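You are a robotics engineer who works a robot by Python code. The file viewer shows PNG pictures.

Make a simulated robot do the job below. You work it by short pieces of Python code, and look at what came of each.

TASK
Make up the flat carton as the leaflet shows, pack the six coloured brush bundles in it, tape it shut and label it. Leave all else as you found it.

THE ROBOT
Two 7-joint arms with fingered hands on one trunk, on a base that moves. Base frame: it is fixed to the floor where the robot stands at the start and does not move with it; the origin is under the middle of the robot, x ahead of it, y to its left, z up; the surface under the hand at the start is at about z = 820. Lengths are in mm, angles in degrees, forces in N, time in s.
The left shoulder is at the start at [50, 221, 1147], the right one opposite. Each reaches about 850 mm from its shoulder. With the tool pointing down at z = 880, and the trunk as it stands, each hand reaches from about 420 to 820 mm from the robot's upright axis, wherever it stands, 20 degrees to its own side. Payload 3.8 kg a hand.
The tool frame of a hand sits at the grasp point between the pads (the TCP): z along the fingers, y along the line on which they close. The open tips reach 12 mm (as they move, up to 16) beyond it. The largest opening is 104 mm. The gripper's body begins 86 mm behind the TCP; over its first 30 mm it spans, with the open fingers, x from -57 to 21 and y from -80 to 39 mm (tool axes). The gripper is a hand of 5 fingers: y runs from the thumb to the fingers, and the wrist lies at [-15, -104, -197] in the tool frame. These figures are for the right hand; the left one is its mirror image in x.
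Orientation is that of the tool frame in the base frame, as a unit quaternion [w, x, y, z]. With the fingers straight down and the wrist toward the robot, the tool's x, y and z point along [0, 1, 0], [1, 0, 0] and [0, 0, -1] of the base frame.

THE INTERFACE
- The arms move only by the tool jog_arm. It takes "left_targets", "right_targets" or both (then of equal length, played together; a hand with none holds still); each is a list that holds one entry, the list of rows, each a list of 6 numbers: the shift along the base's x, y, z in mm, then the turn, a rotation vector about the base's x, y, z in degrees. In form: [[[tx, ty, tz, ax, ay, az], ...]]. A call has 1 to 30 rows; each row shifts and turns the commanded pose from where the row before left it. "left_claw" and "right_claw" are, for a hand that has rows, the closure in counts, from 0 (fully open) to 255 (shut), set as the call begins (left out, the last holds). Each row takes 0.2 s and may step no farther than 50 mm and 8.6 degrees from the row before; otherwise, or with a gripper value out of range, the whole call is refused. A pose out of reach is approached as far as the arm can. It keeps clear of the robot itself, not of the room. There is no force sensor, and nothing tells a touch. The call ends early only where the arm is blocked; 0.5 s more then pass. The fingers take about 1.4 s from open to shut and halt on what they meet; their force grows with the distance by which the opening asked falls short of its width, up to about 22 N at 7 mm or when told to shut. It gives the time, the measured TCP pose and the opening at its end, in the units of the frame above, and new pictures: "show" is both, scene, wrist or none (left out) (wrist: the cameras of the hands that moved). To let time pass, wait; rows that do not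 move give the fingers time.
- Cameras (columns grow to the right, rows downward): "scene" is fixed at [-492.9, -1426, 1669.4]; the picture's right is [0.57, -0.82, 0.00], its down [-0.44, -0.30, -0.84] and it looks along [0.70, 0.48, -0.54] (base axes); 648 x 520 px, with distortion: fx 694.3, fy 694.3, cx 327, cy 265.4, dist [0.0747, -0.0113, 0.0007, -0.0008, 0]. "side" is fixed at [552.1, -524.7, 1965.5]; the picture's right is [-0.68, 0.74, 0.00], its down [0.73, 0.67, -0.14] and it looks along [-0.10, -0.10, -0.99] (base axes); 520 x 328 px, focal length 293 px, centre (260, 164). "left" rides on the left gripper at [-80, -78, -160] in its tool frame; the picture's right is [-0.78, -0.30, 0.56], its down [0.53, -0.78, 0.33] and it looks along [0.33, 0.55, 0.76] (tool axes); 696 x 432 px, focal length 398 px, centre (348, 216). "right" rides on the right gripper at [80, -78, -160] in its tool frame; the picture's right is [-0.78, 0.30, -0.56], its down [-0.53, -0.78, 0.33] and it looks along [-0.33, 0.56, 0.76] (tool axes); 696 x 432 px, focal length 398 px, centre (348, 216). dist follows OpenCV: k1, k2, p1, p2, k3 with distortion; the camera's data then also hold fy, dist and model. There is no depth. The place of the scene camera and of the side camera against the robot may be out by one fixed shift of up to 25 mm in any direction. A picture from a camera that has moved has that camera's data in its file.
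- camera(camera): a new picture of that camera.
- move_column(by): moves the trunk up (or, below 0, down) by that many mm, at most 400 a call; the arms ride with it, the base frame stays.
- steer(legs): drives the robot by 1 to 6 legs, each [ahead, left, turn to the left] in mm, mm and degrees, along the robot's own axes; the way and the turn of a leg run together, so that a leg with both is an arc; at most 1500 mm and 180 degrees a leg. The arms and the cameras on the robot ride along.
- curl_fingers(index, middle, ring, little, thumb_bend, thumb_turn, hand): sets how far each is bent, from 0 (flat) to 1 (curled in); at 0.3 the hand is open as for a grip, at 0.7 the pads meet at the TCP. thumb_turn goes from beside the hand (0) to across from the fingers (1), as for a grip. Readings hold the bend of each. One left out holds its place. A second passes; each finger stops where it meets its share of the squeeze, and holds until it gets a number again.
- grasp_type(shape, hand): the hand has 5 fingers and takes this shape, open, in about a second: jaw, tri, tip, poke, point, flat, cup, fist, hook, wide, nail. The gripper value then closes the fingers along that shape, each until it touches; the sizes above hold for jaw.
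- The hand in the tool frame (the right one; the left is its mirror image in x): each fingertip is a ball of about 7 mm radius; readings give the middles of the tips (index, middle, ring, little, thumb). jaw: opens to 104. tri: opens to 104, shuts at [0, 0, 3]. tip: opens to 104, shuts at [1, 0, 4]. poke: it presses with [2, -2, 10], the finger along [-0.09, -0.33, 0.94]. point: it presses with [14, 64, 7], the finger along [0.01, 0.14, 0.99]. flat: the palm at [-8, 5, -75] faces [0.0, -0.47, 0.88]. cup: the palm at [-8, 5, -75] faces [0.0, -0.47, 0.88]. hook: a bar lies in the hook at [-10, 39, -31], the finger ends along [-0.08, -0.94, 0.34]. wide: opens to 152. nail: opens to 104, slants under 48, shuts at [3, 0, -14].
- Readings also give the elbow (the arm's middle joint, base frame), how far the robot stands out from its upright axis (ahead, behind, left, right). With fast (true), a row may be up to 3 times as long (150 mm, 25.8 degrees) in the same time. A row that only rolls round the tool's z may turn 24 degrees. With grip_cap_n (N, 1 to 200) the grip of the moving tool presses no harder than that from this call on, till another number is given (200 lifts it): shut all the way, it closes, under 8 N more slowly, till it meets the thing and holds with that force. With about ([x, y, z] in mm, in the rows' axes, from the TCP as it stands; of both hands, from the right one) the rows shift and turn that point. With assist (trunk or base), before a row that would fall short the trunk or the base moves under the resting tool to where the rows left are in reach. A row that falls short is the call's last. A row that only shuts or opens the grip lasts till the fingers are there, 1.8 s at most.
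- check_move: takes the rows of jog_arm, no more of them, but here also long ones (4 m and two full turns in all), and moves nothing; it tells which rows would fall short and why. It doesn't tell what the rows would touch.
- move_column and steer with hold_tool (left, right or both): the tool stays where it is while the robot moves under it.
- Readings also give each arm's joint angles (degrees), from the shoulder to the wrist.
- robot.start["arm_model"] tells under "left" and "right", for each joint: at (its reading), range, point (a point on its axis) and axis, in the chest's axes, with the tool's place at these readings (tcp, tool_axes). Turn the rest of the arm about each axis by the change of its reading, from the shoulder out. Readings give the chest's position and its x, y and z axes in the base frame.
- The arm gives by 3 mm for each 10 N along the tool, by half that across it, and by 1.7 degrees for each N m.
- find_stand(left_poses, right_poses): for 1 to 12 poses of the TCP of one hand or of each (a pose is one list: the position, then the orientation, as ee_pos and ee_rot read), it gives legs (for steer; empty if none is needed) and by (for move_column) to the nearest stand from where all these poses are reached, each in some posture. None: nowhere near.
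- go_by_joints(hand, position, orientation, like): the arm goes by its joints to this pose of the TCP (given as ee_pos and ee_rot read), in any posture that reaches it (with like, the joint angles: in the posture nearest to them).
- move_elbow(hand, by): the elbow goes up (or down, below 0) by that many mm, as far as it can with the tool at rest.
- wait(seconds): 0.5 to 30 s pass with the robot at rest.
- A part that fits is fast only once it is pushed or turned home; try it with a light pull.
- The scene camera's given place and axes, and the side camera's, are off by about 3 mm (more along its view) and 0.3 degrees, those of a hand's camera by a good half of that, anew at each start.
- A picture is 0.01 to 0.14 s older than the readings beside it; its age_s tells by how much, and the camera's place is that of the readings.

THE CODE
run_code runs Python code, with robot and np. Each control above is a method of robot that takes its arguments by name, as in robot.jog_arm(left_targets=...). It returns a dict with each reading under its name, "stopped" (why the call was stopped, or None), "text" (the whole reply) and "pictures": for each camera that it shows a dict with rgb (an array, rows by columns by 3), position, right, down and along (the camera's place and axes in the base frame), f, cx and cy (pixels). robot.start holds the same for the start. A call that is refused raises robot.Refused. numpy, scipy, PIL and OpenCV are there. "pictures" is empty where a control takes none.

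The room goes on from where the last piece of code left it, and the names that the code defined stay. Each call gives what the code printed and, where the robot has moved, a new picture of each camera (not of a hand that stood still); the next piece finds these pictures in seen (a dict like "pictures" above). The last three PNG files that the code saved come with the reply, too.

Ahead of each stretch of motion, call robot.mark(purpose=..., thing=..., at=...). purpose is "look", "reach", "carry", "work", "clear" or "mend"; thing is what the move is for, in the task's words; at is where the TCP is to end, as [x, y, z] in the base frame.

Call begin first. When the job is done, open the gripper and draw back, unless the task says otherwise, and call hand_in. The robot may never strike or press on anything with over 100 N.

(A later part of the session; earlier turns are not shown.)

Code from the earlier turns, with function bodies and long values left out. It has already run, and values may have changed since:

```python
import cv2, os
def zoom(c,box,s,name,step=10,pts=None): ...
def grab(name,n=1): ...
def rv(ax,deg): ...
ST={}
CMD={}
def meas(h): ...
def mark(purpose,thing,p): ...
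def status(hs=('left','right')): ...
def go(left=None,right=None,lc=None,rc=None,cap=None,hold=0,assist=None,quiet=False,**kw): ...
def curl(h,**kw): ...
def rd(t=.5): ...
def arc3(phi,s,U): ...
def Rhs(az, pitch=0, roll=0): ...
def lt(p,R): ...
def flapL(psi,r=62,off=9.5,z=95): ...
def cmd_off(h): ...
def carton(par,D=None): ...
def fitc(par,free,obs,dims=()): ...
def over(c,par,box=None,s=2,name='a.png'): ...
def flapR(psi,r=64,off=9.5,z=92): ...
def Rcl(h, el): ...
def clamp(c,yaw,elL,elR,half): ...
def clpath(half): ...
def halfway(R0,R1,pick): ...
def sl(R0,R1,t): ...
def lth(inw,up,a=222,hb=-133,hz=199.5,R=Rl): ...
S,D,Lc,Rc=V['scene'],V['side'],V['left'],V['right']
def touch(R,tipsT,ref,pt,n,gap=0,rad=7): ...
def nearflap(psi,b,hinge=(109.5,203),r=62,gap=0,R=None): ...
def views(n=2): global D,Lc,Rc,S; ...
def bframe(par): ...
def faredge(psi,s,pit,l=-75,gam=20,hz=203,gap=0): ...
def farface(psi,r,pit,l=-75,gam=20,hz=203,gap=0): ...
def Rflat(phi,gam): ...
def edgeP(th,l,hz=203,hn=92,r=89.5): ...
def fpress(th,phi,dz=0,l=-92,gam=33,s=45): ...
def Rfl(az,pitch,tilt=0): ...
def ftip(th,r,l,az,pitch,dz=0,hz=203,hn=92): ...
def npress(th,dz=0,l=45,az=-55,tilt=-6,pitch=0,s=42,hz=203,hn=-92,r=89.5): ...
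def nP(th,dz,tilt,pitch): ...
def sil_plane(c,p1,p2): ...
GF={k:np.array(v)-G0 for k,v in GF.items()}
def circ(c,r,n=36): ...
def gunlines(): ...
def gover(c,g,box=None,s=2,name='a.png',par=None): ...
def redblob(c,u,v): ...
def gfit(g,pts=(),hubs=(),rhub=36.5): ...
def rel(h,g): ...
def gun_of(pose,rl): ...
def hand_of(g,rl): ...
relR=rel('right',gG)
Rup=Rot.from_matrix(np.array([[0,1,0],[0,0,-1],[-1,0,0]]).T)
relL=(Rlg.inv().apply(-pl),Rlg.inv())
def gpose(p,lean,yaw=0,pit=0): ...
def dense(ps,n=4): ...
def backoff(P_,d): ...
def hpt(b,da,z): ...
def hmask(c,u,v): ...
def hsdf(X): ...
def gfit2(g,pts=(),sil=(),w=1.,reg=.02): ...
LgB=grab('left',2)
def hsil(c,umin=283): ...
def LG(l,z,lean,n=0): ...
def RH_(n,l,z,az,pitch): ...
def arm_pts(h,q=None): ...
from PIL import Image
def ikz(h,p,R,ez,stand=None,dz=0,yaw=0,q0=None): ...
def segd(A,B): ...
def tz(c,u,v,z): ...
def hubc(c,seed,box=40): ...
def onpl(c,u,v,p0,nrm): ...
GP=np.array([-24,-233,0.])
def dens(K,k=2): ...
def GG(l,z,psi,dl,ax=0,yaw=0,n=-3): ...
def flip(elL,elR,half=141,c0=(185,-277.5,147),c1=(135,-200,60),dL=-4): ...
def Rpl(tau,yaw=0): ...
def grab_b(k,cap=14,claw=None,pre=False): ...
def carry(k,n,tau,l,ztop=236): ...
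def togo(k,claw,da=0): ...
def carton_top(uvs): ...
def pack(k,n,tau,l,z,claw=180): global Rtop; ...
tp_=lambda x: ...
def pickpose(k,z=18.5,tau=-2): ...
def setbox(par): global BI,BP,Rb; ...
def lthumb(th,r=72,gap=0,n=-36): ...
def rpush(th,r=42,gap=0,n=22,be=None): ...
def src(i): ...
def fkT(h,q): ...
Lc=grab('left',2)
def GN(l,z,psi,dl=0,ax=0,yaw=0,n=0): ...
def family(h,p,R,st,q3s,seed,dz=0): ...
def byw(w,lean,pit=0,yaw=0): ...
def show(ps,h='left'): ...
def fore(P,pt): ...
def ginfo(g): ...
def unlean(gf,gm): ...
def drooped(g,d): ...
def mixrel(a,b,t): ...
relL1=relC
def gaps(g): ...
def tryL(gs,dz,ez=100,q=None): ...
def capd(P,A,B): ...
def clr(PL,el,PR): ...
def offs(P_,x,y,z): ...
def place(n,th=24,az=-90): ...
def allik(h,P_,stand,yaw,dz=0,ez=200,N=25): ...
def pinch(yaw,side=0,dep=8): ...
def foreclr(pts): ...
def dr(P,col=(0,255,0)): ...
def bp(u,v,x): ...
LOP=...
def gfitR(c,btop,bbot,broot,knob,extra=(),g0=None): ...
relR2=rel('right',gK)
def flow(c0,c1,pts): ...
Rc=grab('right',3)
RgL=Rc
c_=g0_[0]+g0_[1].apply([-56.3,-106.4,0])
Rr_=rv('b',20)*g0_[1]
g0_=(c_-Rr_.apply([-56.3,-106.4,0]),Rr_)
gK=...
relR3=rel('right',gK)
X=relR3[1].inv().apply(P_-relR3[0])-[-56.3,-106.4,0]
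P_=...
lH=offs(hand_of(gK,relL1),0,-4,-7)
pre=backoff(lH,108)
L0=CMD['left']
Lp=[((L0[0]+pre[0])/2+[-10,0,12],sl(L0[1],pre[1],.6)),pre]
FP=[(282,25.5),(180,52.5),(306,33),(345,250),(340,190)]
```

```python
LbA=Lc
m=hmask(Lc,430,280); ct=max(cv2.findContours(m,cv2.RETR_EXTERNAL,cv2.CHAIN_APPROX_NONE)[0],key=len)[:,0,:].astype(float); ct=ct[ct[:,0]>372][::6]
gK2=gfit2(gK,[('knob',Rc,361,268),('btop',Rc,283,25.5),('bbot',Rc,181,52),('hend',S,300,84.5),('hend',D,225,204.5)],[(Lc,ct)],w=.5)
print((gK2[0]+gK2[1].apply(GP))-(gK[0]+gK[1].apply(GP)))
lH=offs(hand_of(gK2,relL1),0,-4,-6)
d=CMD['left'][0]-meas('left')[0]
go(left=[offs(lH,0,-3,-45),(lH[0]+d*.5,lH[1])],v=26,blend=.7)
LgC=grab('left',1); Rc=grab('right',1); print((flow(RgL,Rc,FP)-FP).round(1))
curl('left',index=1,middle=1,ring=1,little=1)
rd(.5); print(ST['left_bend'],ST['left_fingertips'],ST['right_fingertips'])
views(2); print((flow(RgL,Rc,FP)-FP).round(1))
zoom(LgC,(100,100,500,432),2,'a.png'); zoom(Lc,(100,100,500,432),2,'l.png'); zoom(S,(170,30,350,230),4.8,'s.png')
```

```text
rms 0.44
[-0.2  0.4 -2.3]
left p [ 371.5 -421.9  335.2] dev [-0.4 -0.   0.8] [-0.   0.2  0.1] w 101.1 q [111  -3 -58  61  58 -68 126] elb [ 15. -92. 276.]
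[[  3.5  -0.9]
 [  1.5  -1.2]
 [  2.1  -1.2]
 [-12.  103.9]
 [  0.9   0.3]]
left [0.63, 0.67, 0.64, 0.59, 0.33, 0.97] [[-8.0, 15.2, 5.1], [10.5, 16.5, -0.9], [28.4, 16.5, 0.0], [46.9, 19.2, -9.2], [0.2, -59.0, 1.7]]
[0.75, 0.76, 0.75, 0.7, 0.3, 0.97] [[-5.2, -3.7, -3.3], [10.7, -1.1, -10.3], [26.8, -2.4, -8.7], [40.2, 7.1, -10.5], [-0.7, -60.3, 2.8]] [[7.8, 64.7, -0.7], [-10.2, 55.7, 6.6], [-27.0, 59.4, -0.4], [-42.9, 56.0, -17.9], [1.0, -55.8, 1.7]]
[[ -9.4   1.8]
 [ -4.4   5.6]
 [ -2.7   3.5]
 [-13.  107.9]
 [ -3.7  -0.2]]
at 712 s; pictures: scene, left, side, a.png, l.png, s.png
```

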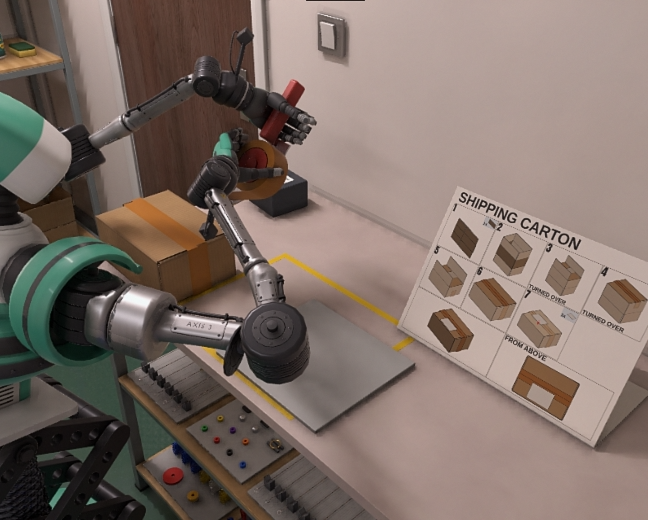

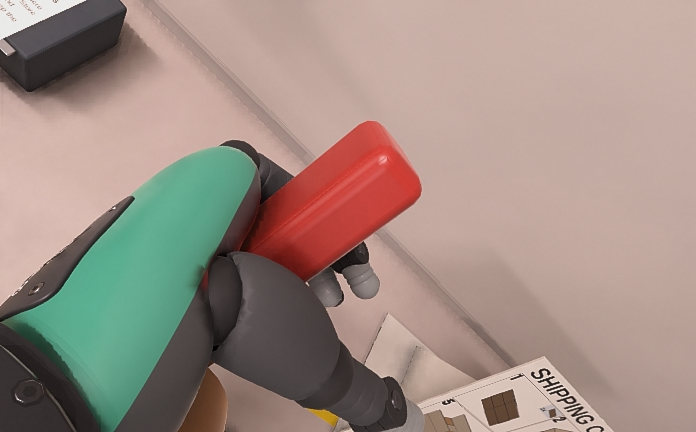

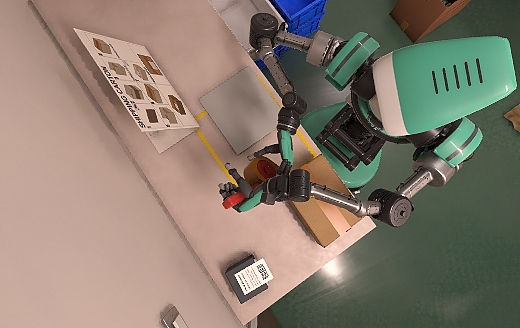

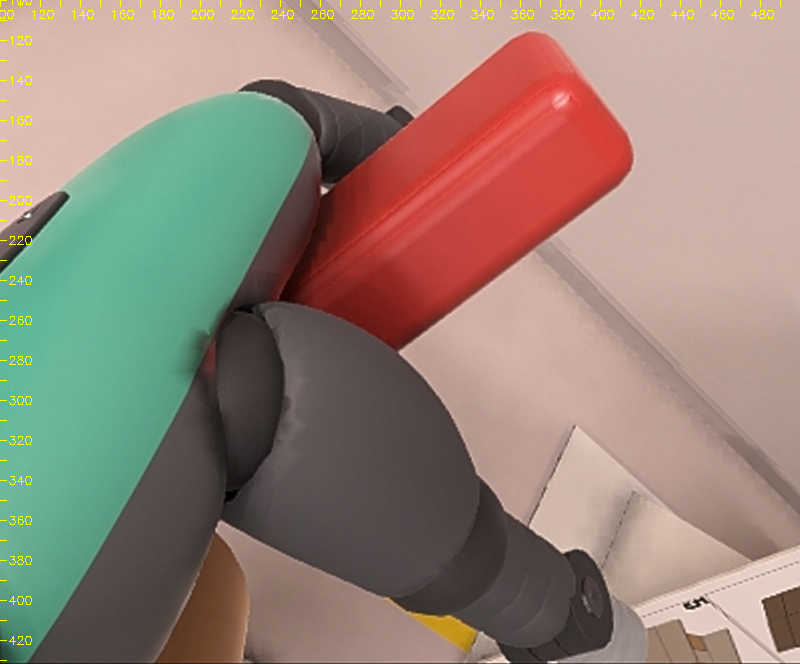

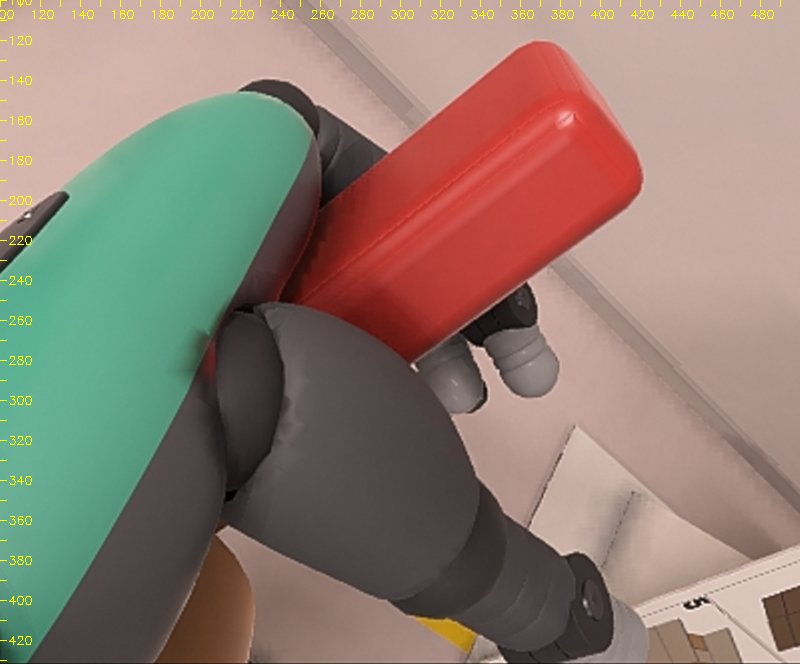

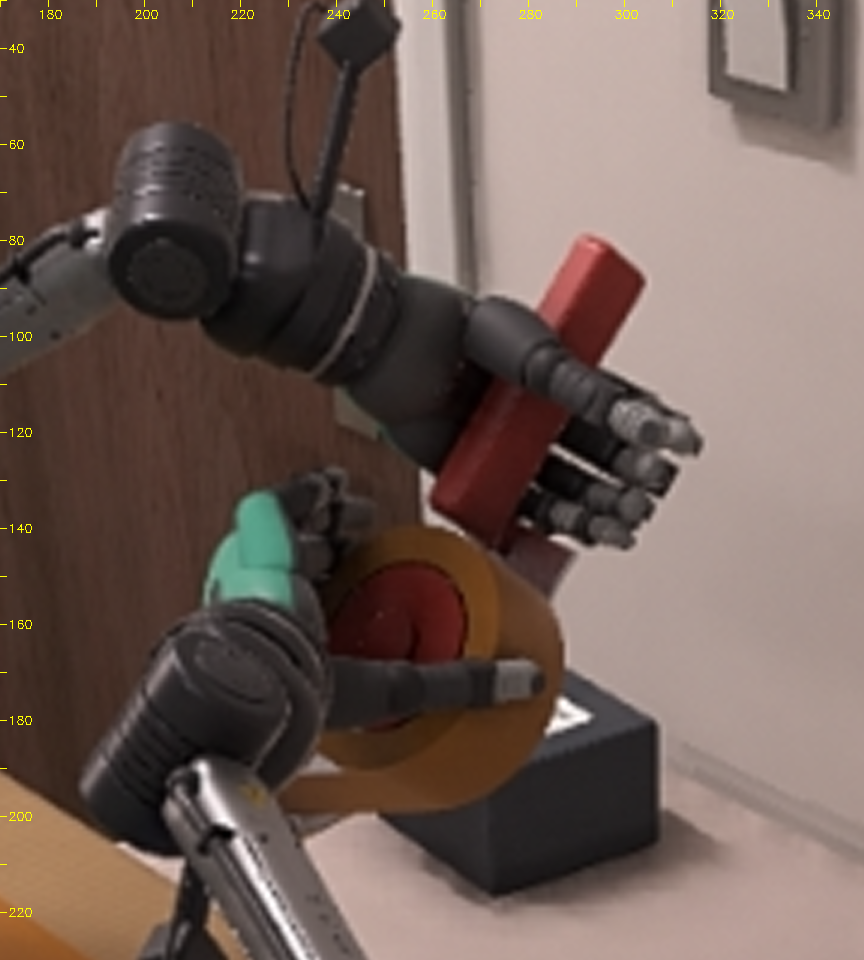

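```python
for i in range(2):
    rd(1); print(ST['left_bend'],ST['left_fingertips'])
status(); views(2); print((flow(RgL,Rc,FP)-FP).round(1))
im=np.hstack([zoom(LgB,(180,100,460,432),2,None,step=20),zoom(Lc,(180,100,460,432),2,None,step=20)]); Image.fromarray(im).save('a.png'); zoom(S,(170,30,350,230),4.8,'s.png')
```

```text
[0.81, 0.89, 0.86, 0.7, 0.3, 0.98] [[-3.7, -14.1, -15.3], [9.6, -18.4, -35.1], [24.4, -23.3, -32.0], [40.6, 7.4, -9.9], [-0.3, -59.2, 1.7]]
[0.81, 0.89, 0.86, 0.7, 0.33, 0.98] [[-3.7, -14.1, -15.3], [9.6, -18.4, -35.1], [24.4, -23.3, -32.0], [40.6, 7.4, -9.9], [-0.2, -60.3, 2.1]]
left p [ 371.7 -421.9  335.5] dev [-0.2  0.   1.1] [ 0.   0.1 -0.1] w 33.7 q [111  -3 -57  61  58 -68 125] elb [ 11. -95. 271.]
right p [ 260.2 -393.7  282.3] dev [-0.8  0.5 -0.3] [ 0.3  0.2 -0. ] w 101.7 q [ 88  72 -50 138  43 -47 -24] elb [ -30. -789.  216.]
[[ -8.4   1.7]
 [ -3.7   5.1]
 [ -2.4   3.3]
 [  9.4 124.3]
 [ -4.2   0.7]]
at 714 s; pictures: scene, left, side, a.png, s.png
```

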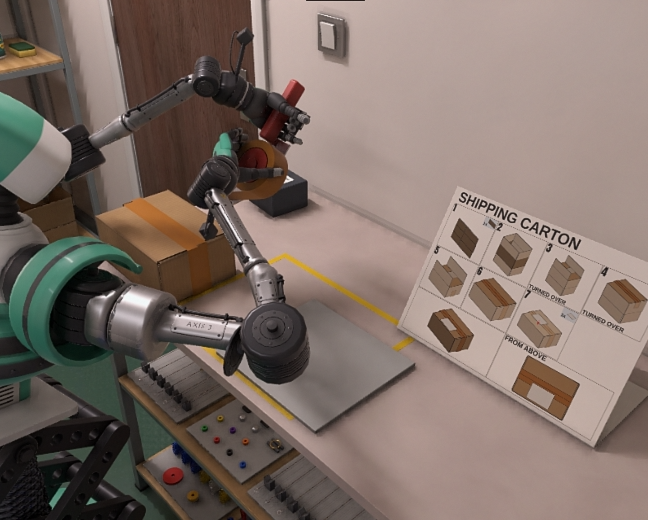

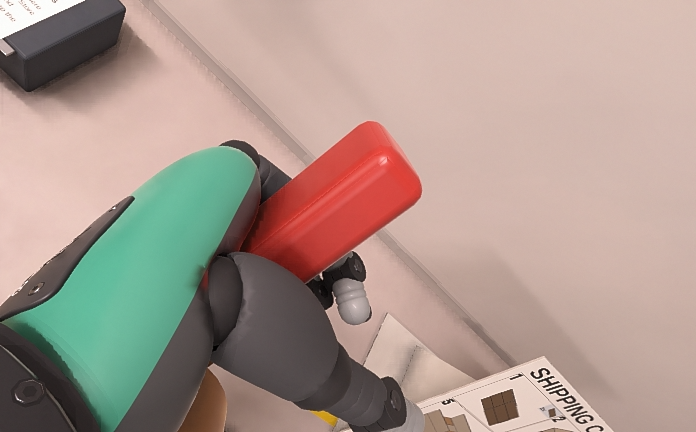

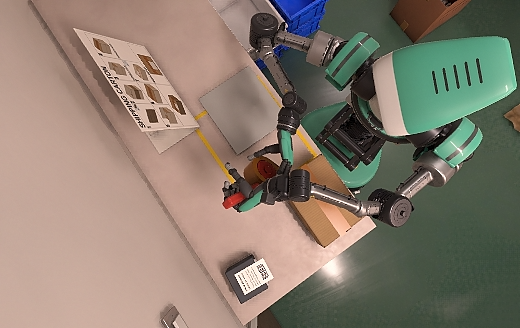

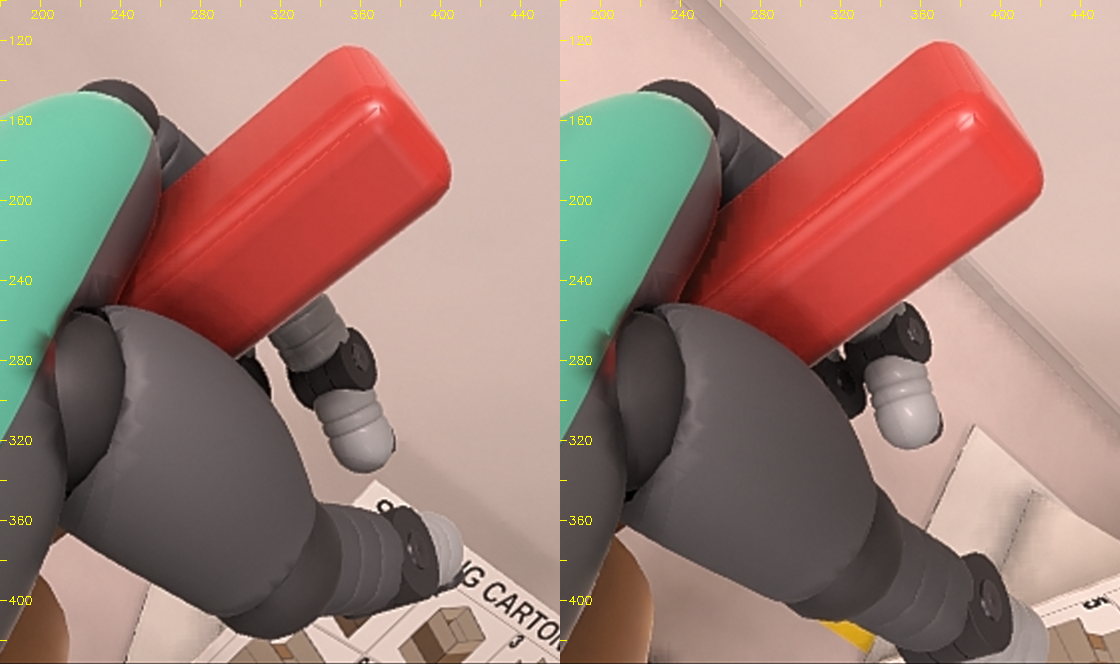

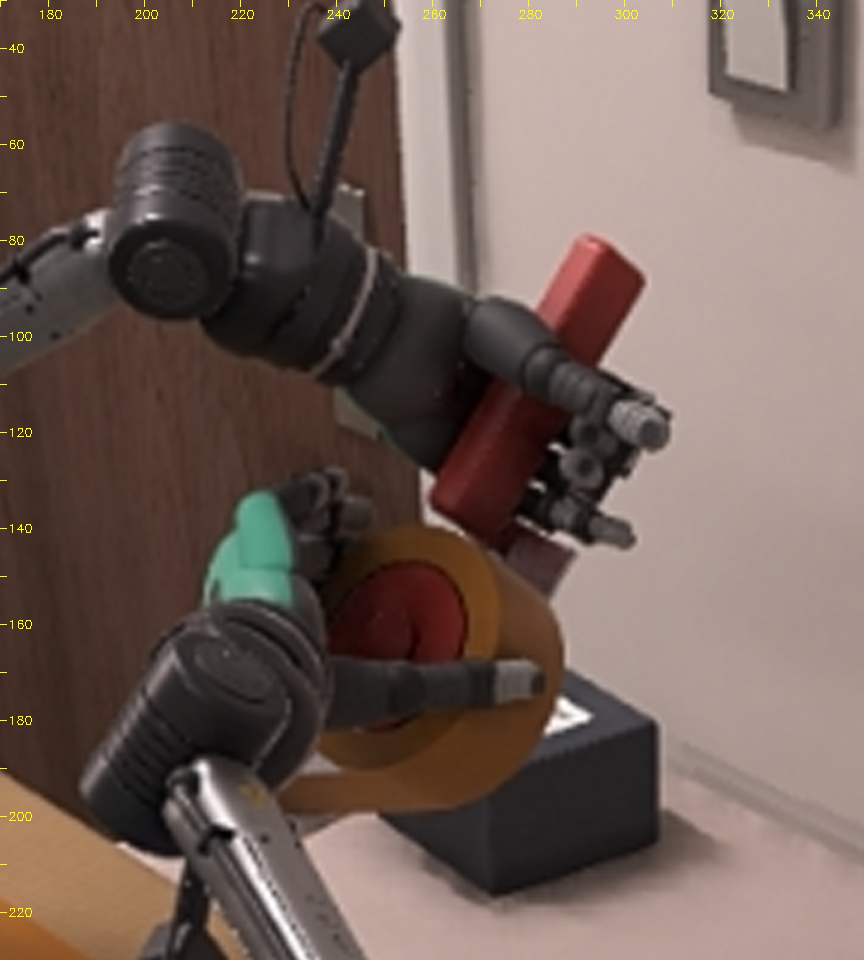

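```python
curl('left',thumb_bend=.9)
rd(1); print(ST['left_bend'],ST['left_fingertips']); status()
views(2); print((flow(RgL,Rc,FP)-FP).round(1))
im=np.hstack([zoom(LgB,(180,100,460,432),2,None,step=20),zoom(Lc,(180,100,460,432),2,None,step=20)]); Image.fromarray(im).save('a.png'); zoom(S,(220,60,330,210),6.5,'s.png'); zoom(D,(205,140,315,225),9,'d.png',step=5)
```

```text
left [0.85, 0.94, 0.91, 0.7, 0.34, 1.0] [[-4.8, -18.2, -25.1], [9.4, -15.4, -47.6], [23.2, -23.4, -43.8], [40.0, 5.9, -9.9], [0.0, -53.1, 1.4]]
[0.85, 0.94, 0.91, 0.7, 0.34, 1.0] [[-4.8, -18.2, -25.1], [9.4, -15.4, -47.6], [23.2, -23.4, -43.8], [40.0, 5.9, -9.9], [0.0, -53.1, 1.4]]
left p [ 371.8 -421.8  335.4] dev [-0.2  0.1  1. ] [ 0.   0.1 -0.1] w 29.6 q [111  -3 -57  61  58 -68 125] elb [ 11. -95. 271.]
right p [ 260.3 -393.7  282.4] dev [-0.7  0.6 -0.2] [0.2 0.  0.1] w 101.7 q [ 88  72 -50 138  43 -47 -24] elb [ -30. -789.  216.]
[[ -8.4   1.4]
 [ -3.4   4.7]
 [ -2.    3.2]
 [ 31.8 107.8]
 [ -4.4   0.9]]
at 716 s; pictures: scene, left, side, a.png, s.png, d.png
```

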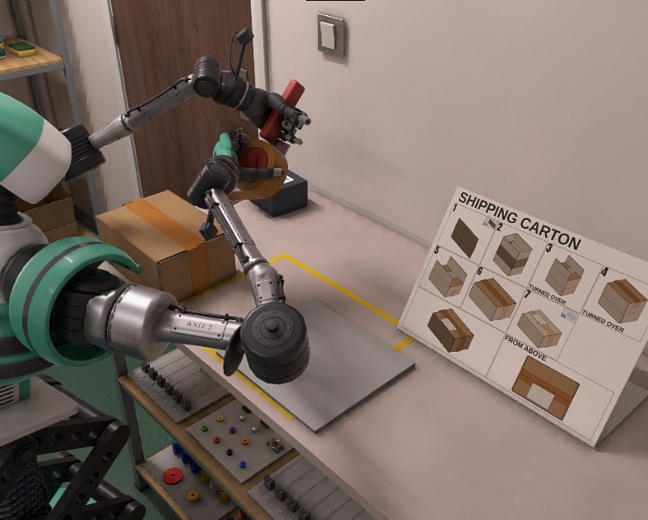

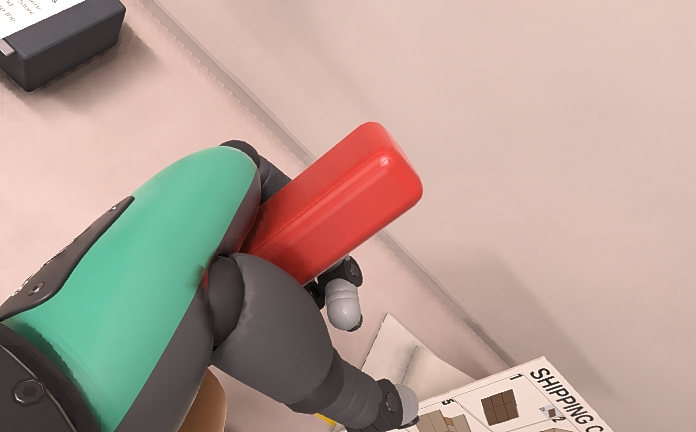

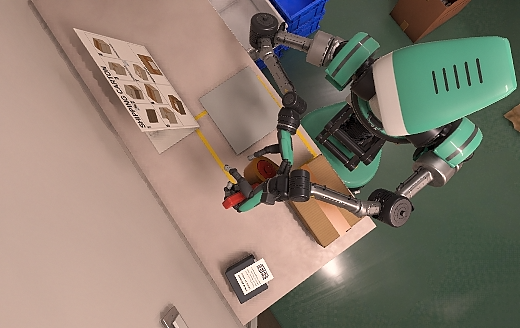

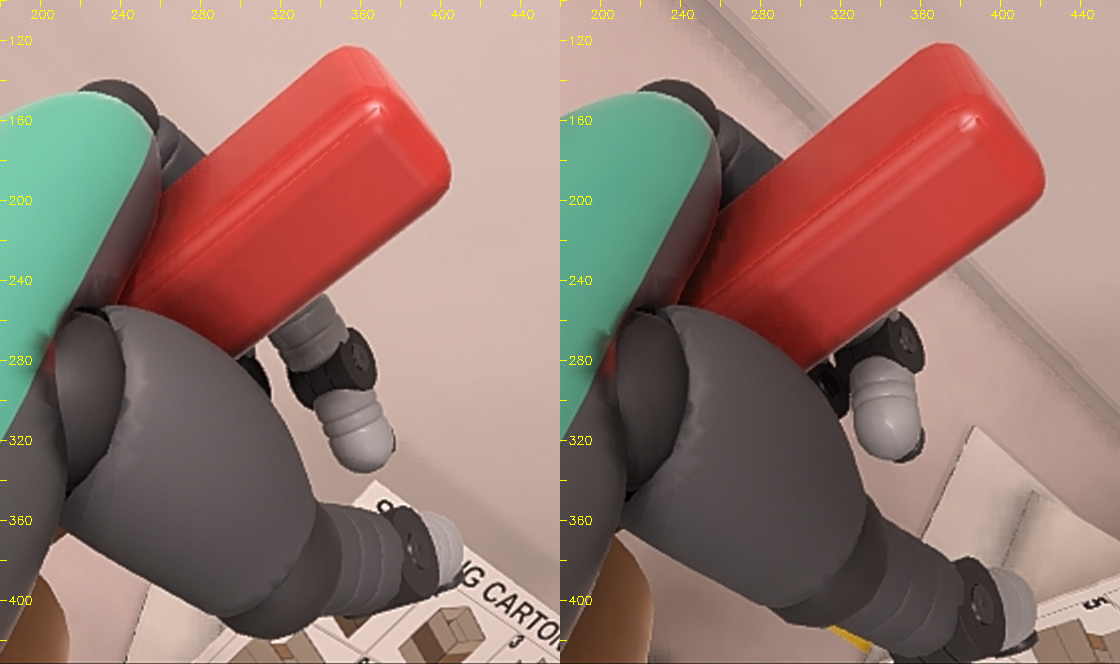

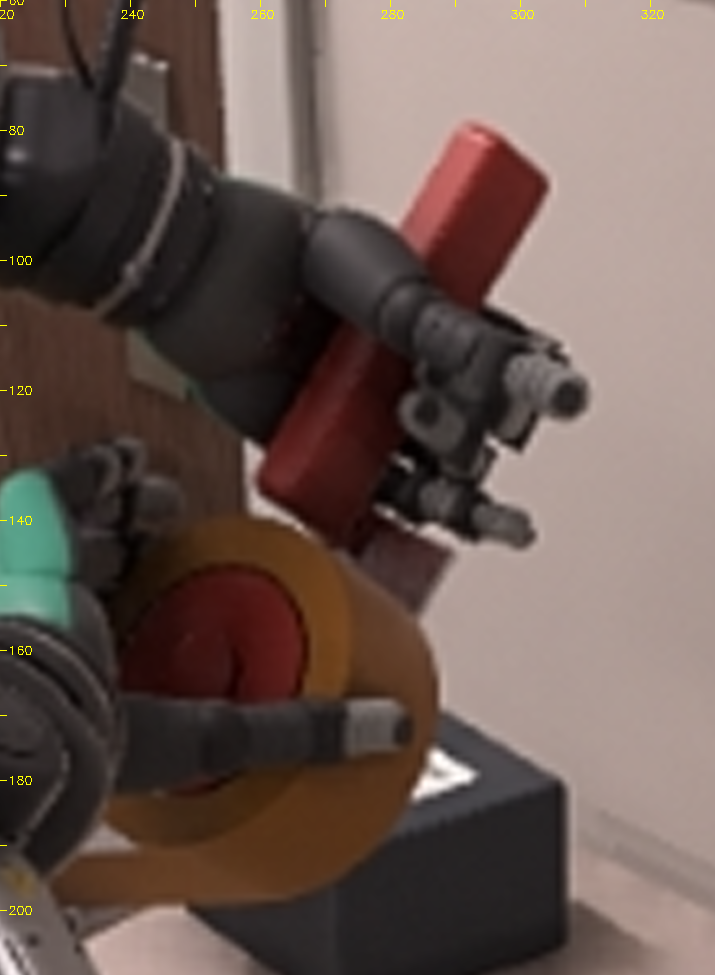

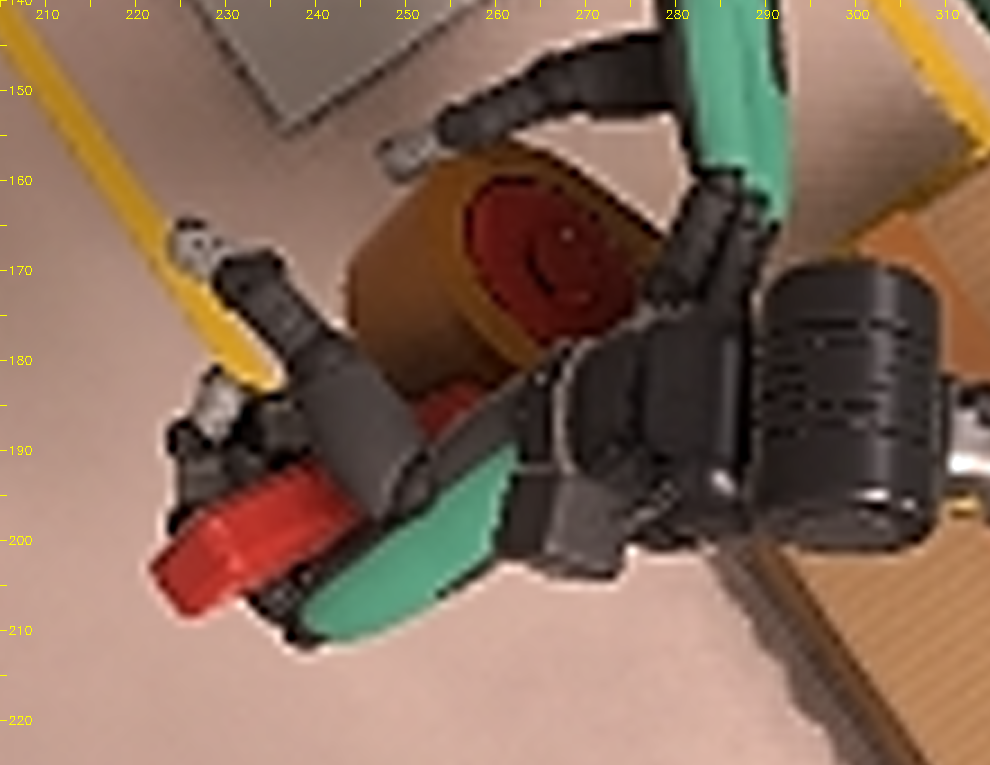

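```python
LgD=Lc
go(right=[CMD['right']],rc=18,hold=3)
rd(.5); print(ST['left_bend'],ST['left_fingertips']); print(ST['right_bend'],ST['right_fingertips']); status()
views(3)
im=np.hstack([zoom(LgD,(180,100,460,432),2,None,step=20),zoom(Lc,(180,100,460,432),2,None,step=20)]); Image.fromarray(im).save('a.png'); zoom(S,(190,50,330,230),5.5,'s.png'); zoom(Rc,(120,0,500,432),2.4,'r.png',step=20)
```

```text
right p [ 261.5 -393.4  282.5] dev [ 0.4  0.8 -0.1] [-0.   0.2  0. ] w 140.6 q [ 88  72 -50 138  43 -47 -24] elb [ -30. -791.  214.]
[0.88, 0.95, 0.92, 0.71, 0.34, 1.0] [[-4.5, -18.0, -31.6], [8.8, -15.0, -47.6], [24.1, -20.0, -48.2], [40.4, 5.7, -10.6], [0.3, -54.3, 2.6]]
[0.18, 0.2, 0.17, 0.05, 0.0, 1.0] [[6.6, 77.5, -9.8], [-10.9, 78.4, -8.1], [-27.5, 78.8, -12.2], [-45.0, 74.1, -33.1], [-0.5, -79.0, -10.2]]
left p [ 371.8 -422.1  335.1] dev [-0.1 -0.2  0.7] [-0.3 -0.4  0.1] w 34.4 q [111  -3 -58  62  58 -68 126] elb [ 13. -94. 270.]
right p [ 261.5 -393.4  282.6] dev [0.4 0.8 0. ] [-0.   0.2  0. ] w 140.6 q [ 88  72 -50 138  43 -47 -24] elb [ -30. -791.  214.]
at 718 s; pictures: scene, right, left, side, a.png, s.png, r.png
```

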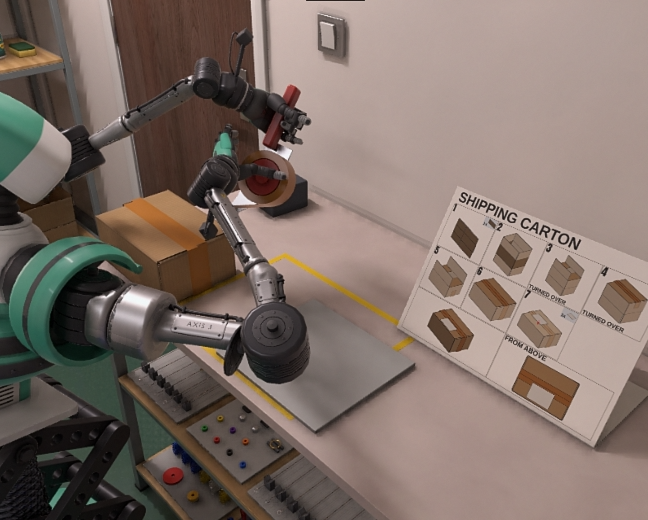

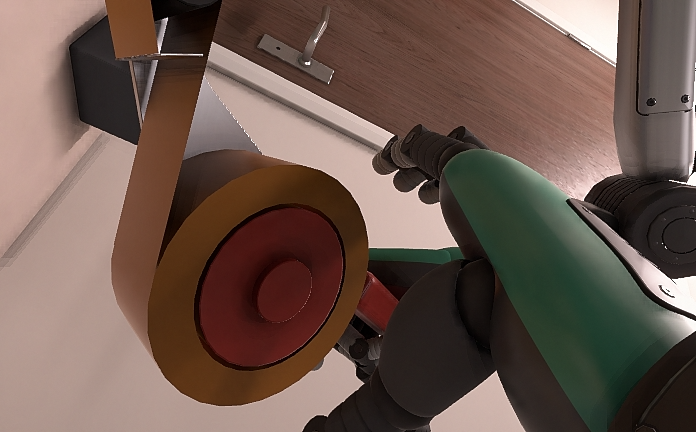

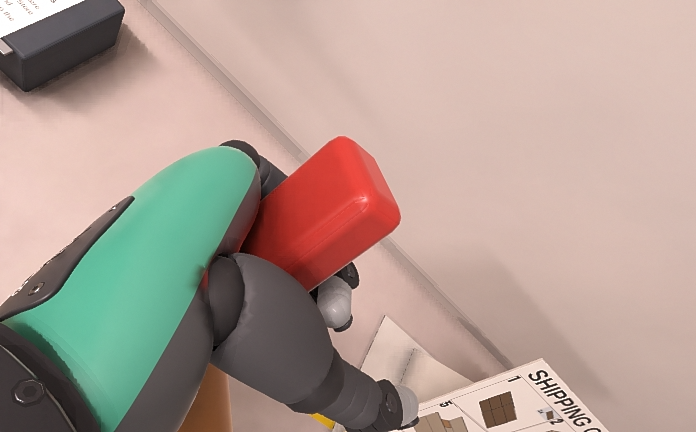

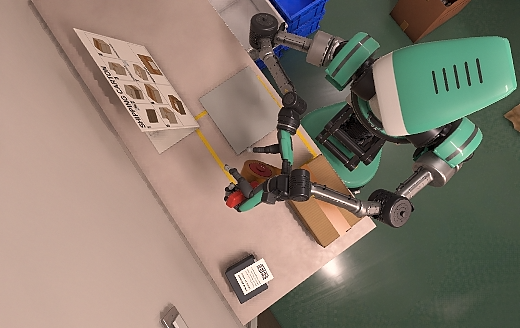

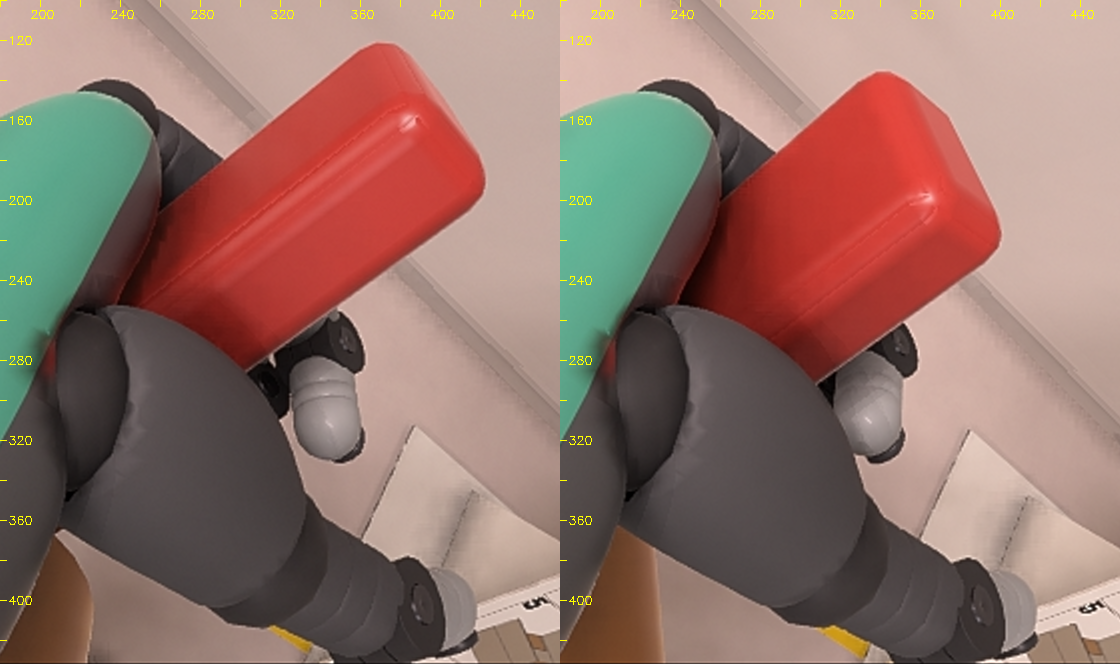

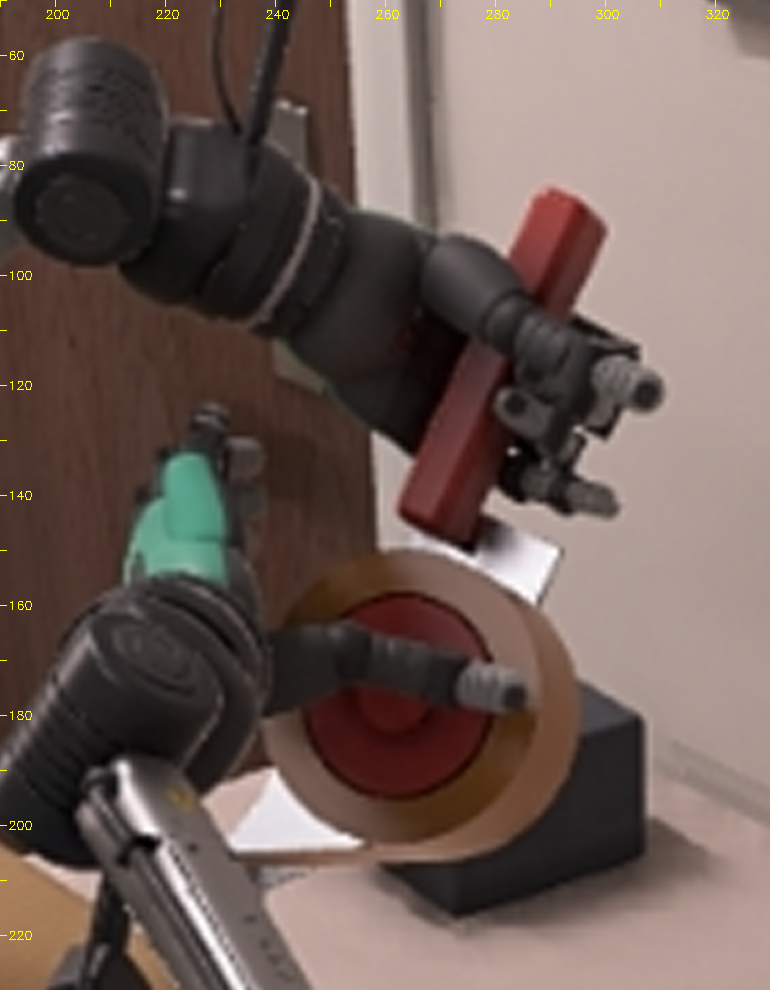

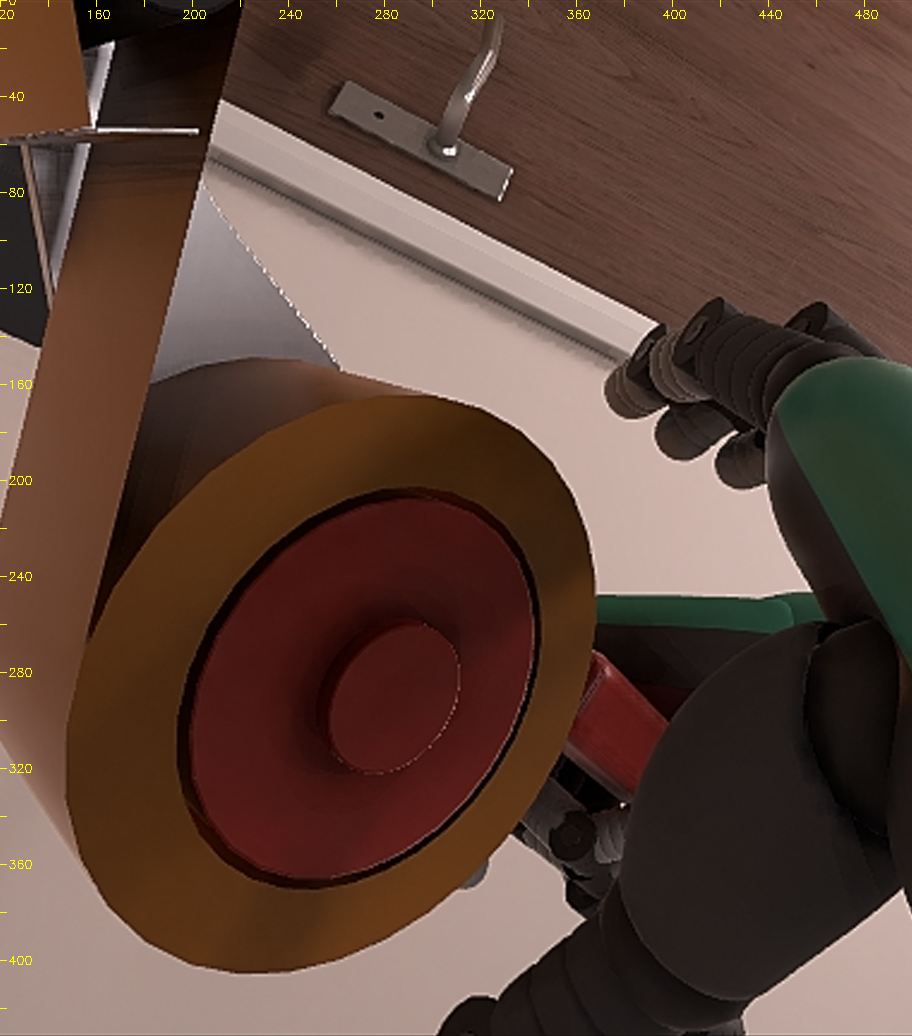

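```python
RgM=Rc; LgE=Lc
ct=hubc(Rc,(240,300),110) if 0 else None
def hsil2(c,seed,umin=283):
    m=hmask(c,*seed); ct=max(cv2.findContours(m,cv2.RETR_EXTERNAL,cv2.CHAIN_APPROX_NONE)[0],key=len)[:,0,:].astype(float)
    return ct[(ct[:,0]>umin)&(ct[:,0]-ct[:,1]>45)][::6]
hub=[(290,203),(330,222),(345,262),(335,305),(295,355),(250,370),(212,357),(194,315),(205,262),(240,219)]
gM=gfit(gK2,[('knob',Rc,284,292),('btop',Rc,158,54),('broot',Rc,202,54),('knob',S,262,177),('plate',S,292.5,150),('hend',S,294,87)],[(Rc,np.array(hub,float))],rhub=36.5)
print(gM[0].round(),np.degrees(gK2[1].inv().apply((gM[1]*gK2[1].inv()).as_rotvec())))
gM2=gfit2(gM,[('knob',Rc,284,292),('btop',Rc,158,54),('broot',Rc,202,54),('knob',S,262,177),('plate',S,292.5,150)],[(Lc,hsil2(Lc,(340,190)))],w=.4)
relL2=rel('left',gM2)
for b in(-570,-607,-640,-683): print(b,(relL2[0]+relL2[1].apply(hpt(b,0,31))).round(1))
print('gun',gM2[0].round(),(gM2[1]*Rup.inv()).as_rotvec(degrees=True).round(),'roll',gM2[0]+gM2[1].apply([-56.3,-106.4,0]),'grav',gM2[1].inv().apply([0,0,-1]).round(2))
gover(Rc,gM2,(60,0,440,432),2.2,'r.png'); gover(S,gM2,(190,50,330,230),5.5,'s.png'); gover(Lc,gM2,(180,100,460,432),2.5,'l.png')
```

```text
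rms 0.81
[ 185. -346.  169.] [ -5.8 -22.6   4.9]
rms 0.37
-570 [ 62.3  -7.  -58.2]
-607 [ 25.3  -4.6 -59.7]
-640 [ -7.6  -2.5 -61. ]
-683 [-50.5   0.3 -62.7]
gun [ 186. -345.  169.] [ 8. 38. 23.] roll [ 270.  -397.2  237.7] grav [-0.3  0.8 -0.6]
at 718 s; pictures: r.png, s.png, l.png
```

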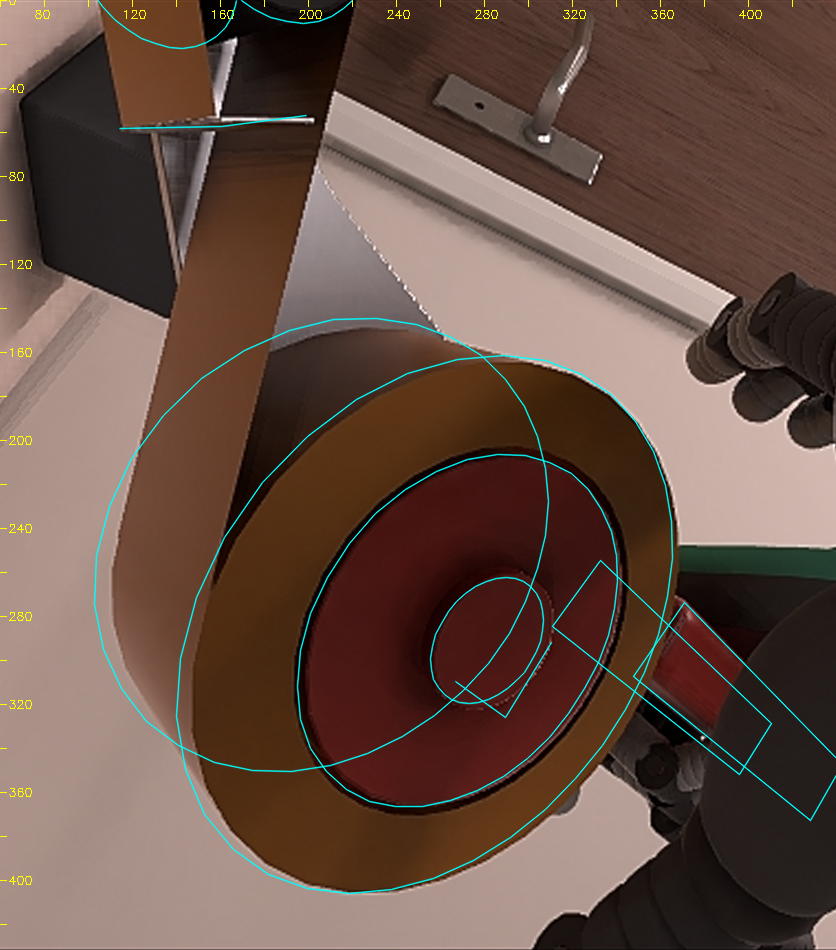

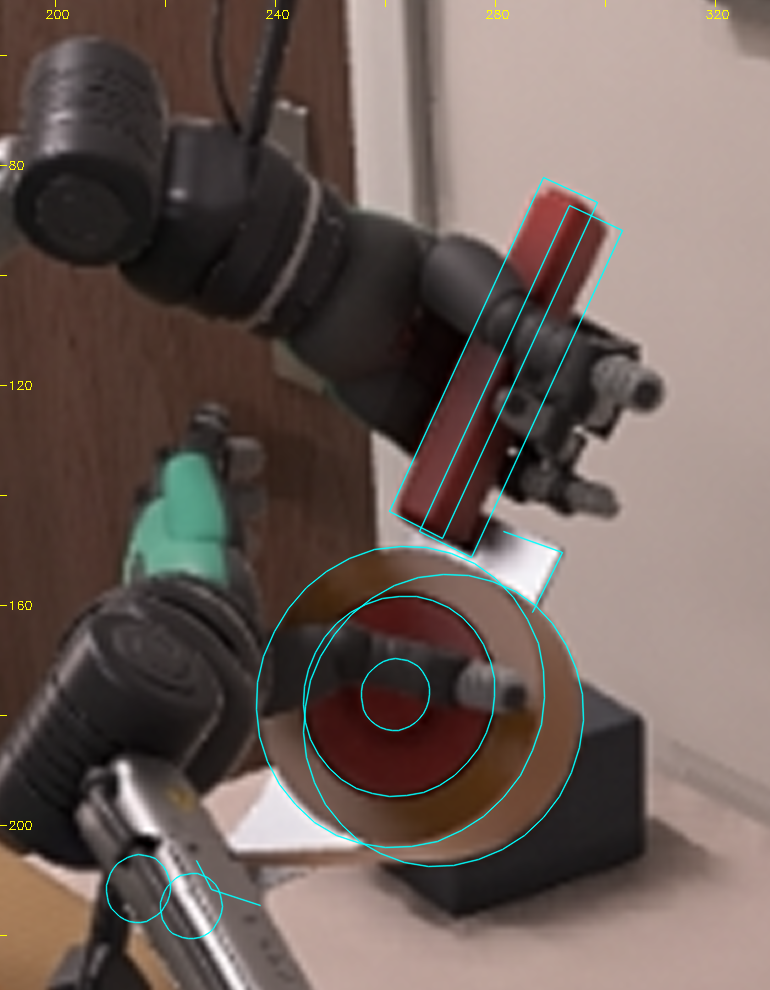

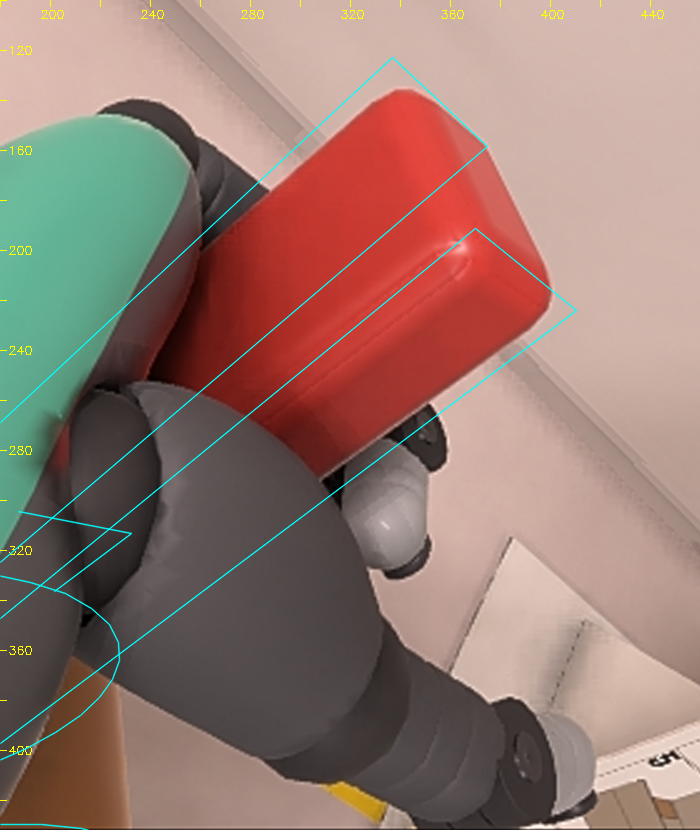

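```python
KC=np.array([-56.3,-106.4,0])
def gflat(c,hdir,up=0,roll=0):
    # c roll centre; hdir: heading of handle (0=+a, -90 = as found); up: handle raised by that many degrees
    R=rv('z',hdir)*rv('b',-up)*rv('a',roll)*rv('z',90); return (np.array(c,float)-R.apply(KC),R)
GPT=np.vstack([circ([KC[0],KC[1],-28],55),circ([KC[0],KC[1],24],55),circ([0,0,-28],14),circ([0,0,25],13),[GF['plate'],GF['hend']+[0,0,-17],GF['bbot']]])
def boxd(P): return np.linalg.norm(np.maximum(np.abs(P-[128,-207,0])-[93,131,117],0),axis=1).min()
print(gM2[1].apply([0,-1,0]).round(2),gM2[1].apply([0,0,1]).round(2))
for c,hdir,up,roll in [((270,-440,85),10,20,0),((250,-440,85),10,20,0),((230,-450,85),15,20,0),((250,-440,85),25,20,0),((270,-430,85),35,20,0),((250,-440,85),25,20,15),((250,-440,85),10,20,20),((270,-440,100),15,32,10)]:
    g=gflat(c,hdir,up,roll); l=hand_of(g,relL2); r=hand_of(g,relR); X=g[0]+g[1].apply(GPT); LP=l[0]+l[1].apply(LOP)
    q,e,pts=ikz('left',l[0],l[1],230,q0=ST['left_joint angles']); qr,er,pr=ikz('right',r[0],r[1],220,q0=ST['right_joint angles'])
    print(c,hdir,up,roll,'gunlow %.0f box %.0f Llow %.0f'%(X[:,2].min(),boxd(X),LP[:,2].min()-10),'L',q.round().astype(int),round(e),pts[5].round(),'fore',foreclr(pts),'R',qr.round().astype(int),round(er),pr[5].round(),'arms',round(segd(pts,pr)))
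```

```text
[ 0.6 -0.   0.8] [-0.7 -0.4  0.6]
(270, -440, 85) 10 20 0 gunlow 18 box 48 Llow 39 L [106  -9 -91  33 123 -47 107] 0 [ 314. -272.  232.] fore 113 R [100  66 -75 104 109 -64 -64] 0 [ 237. -546.  278.] arms 224
(250, -440, 85) 10 20 0 gunlow 18 box 48 Llow 39 L [106  -2 -90  47 117 -44 116] 0 [ 294. -272.  232.] fore 113 R [ 99  69 -74 109 109 -63 -62] 0 [ 217. -546.  278.] arms 224
(230, -450, 85) 15 20 0 gunlow 18 box 56 Llow 39 L [106   5 -90  63 101 -39 136] 0 [ 259. -279.  232.] fore 113 R [ 98  72 -73 111 113 -65 -68] 0 [ 207. -559.  278.] arms 224
(250, -440, 85) 25 20 0 gunlow 18 box 50 Llow 39 L [106   9 -90  68  87 -39 154] 0 [ 249. -267.  232.] fore 113 R [100  65 -75 101 118 -71 -81] 0 [ 246. -551.  278.] arms 224
(270, -430, 85) 35 20 0 gunlow 18 box 49 Llow 39 L [103  11 -86  72  70 -43 171] 0 [ 239. -260.  232.] fore 104 R [101  58 -76  91 122 -78 -93] 0 [ 285. -540.  278.] arms 224
(250, -440, 85) 25 20 15 gunlow 31 box 45 Llow 40 L [105   1 -82  62  76 -59 158] 0 [ 253. -304.  267.] fore 115 R [101  66 -81  93 137 -71 -97] 0 [ 276. -590.  247.] arms 224
(250, -440, 85) 10 20 20 gunlow 34 box 45 Llow 40 L [104 -11 -75  40  81 -64 131] 0 [ 287. -323.  276.] fore 115 R [100  73 -83 102 138 -57 -89] 0 [ 244. -604.  235.] arms 224
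(270, -440, 100) 15 32 10 gunlow 21 box 51 Llow 79 L [105  -1 -78  58  76 -51 140] 0 [ 261. -302.  281.] fore 114 R [ 99  73 -77 106 124 -54 -88] 0 [ 228. -588.  261.] arms 224
at 718 s; pictures: none, as the robot has not moved
```

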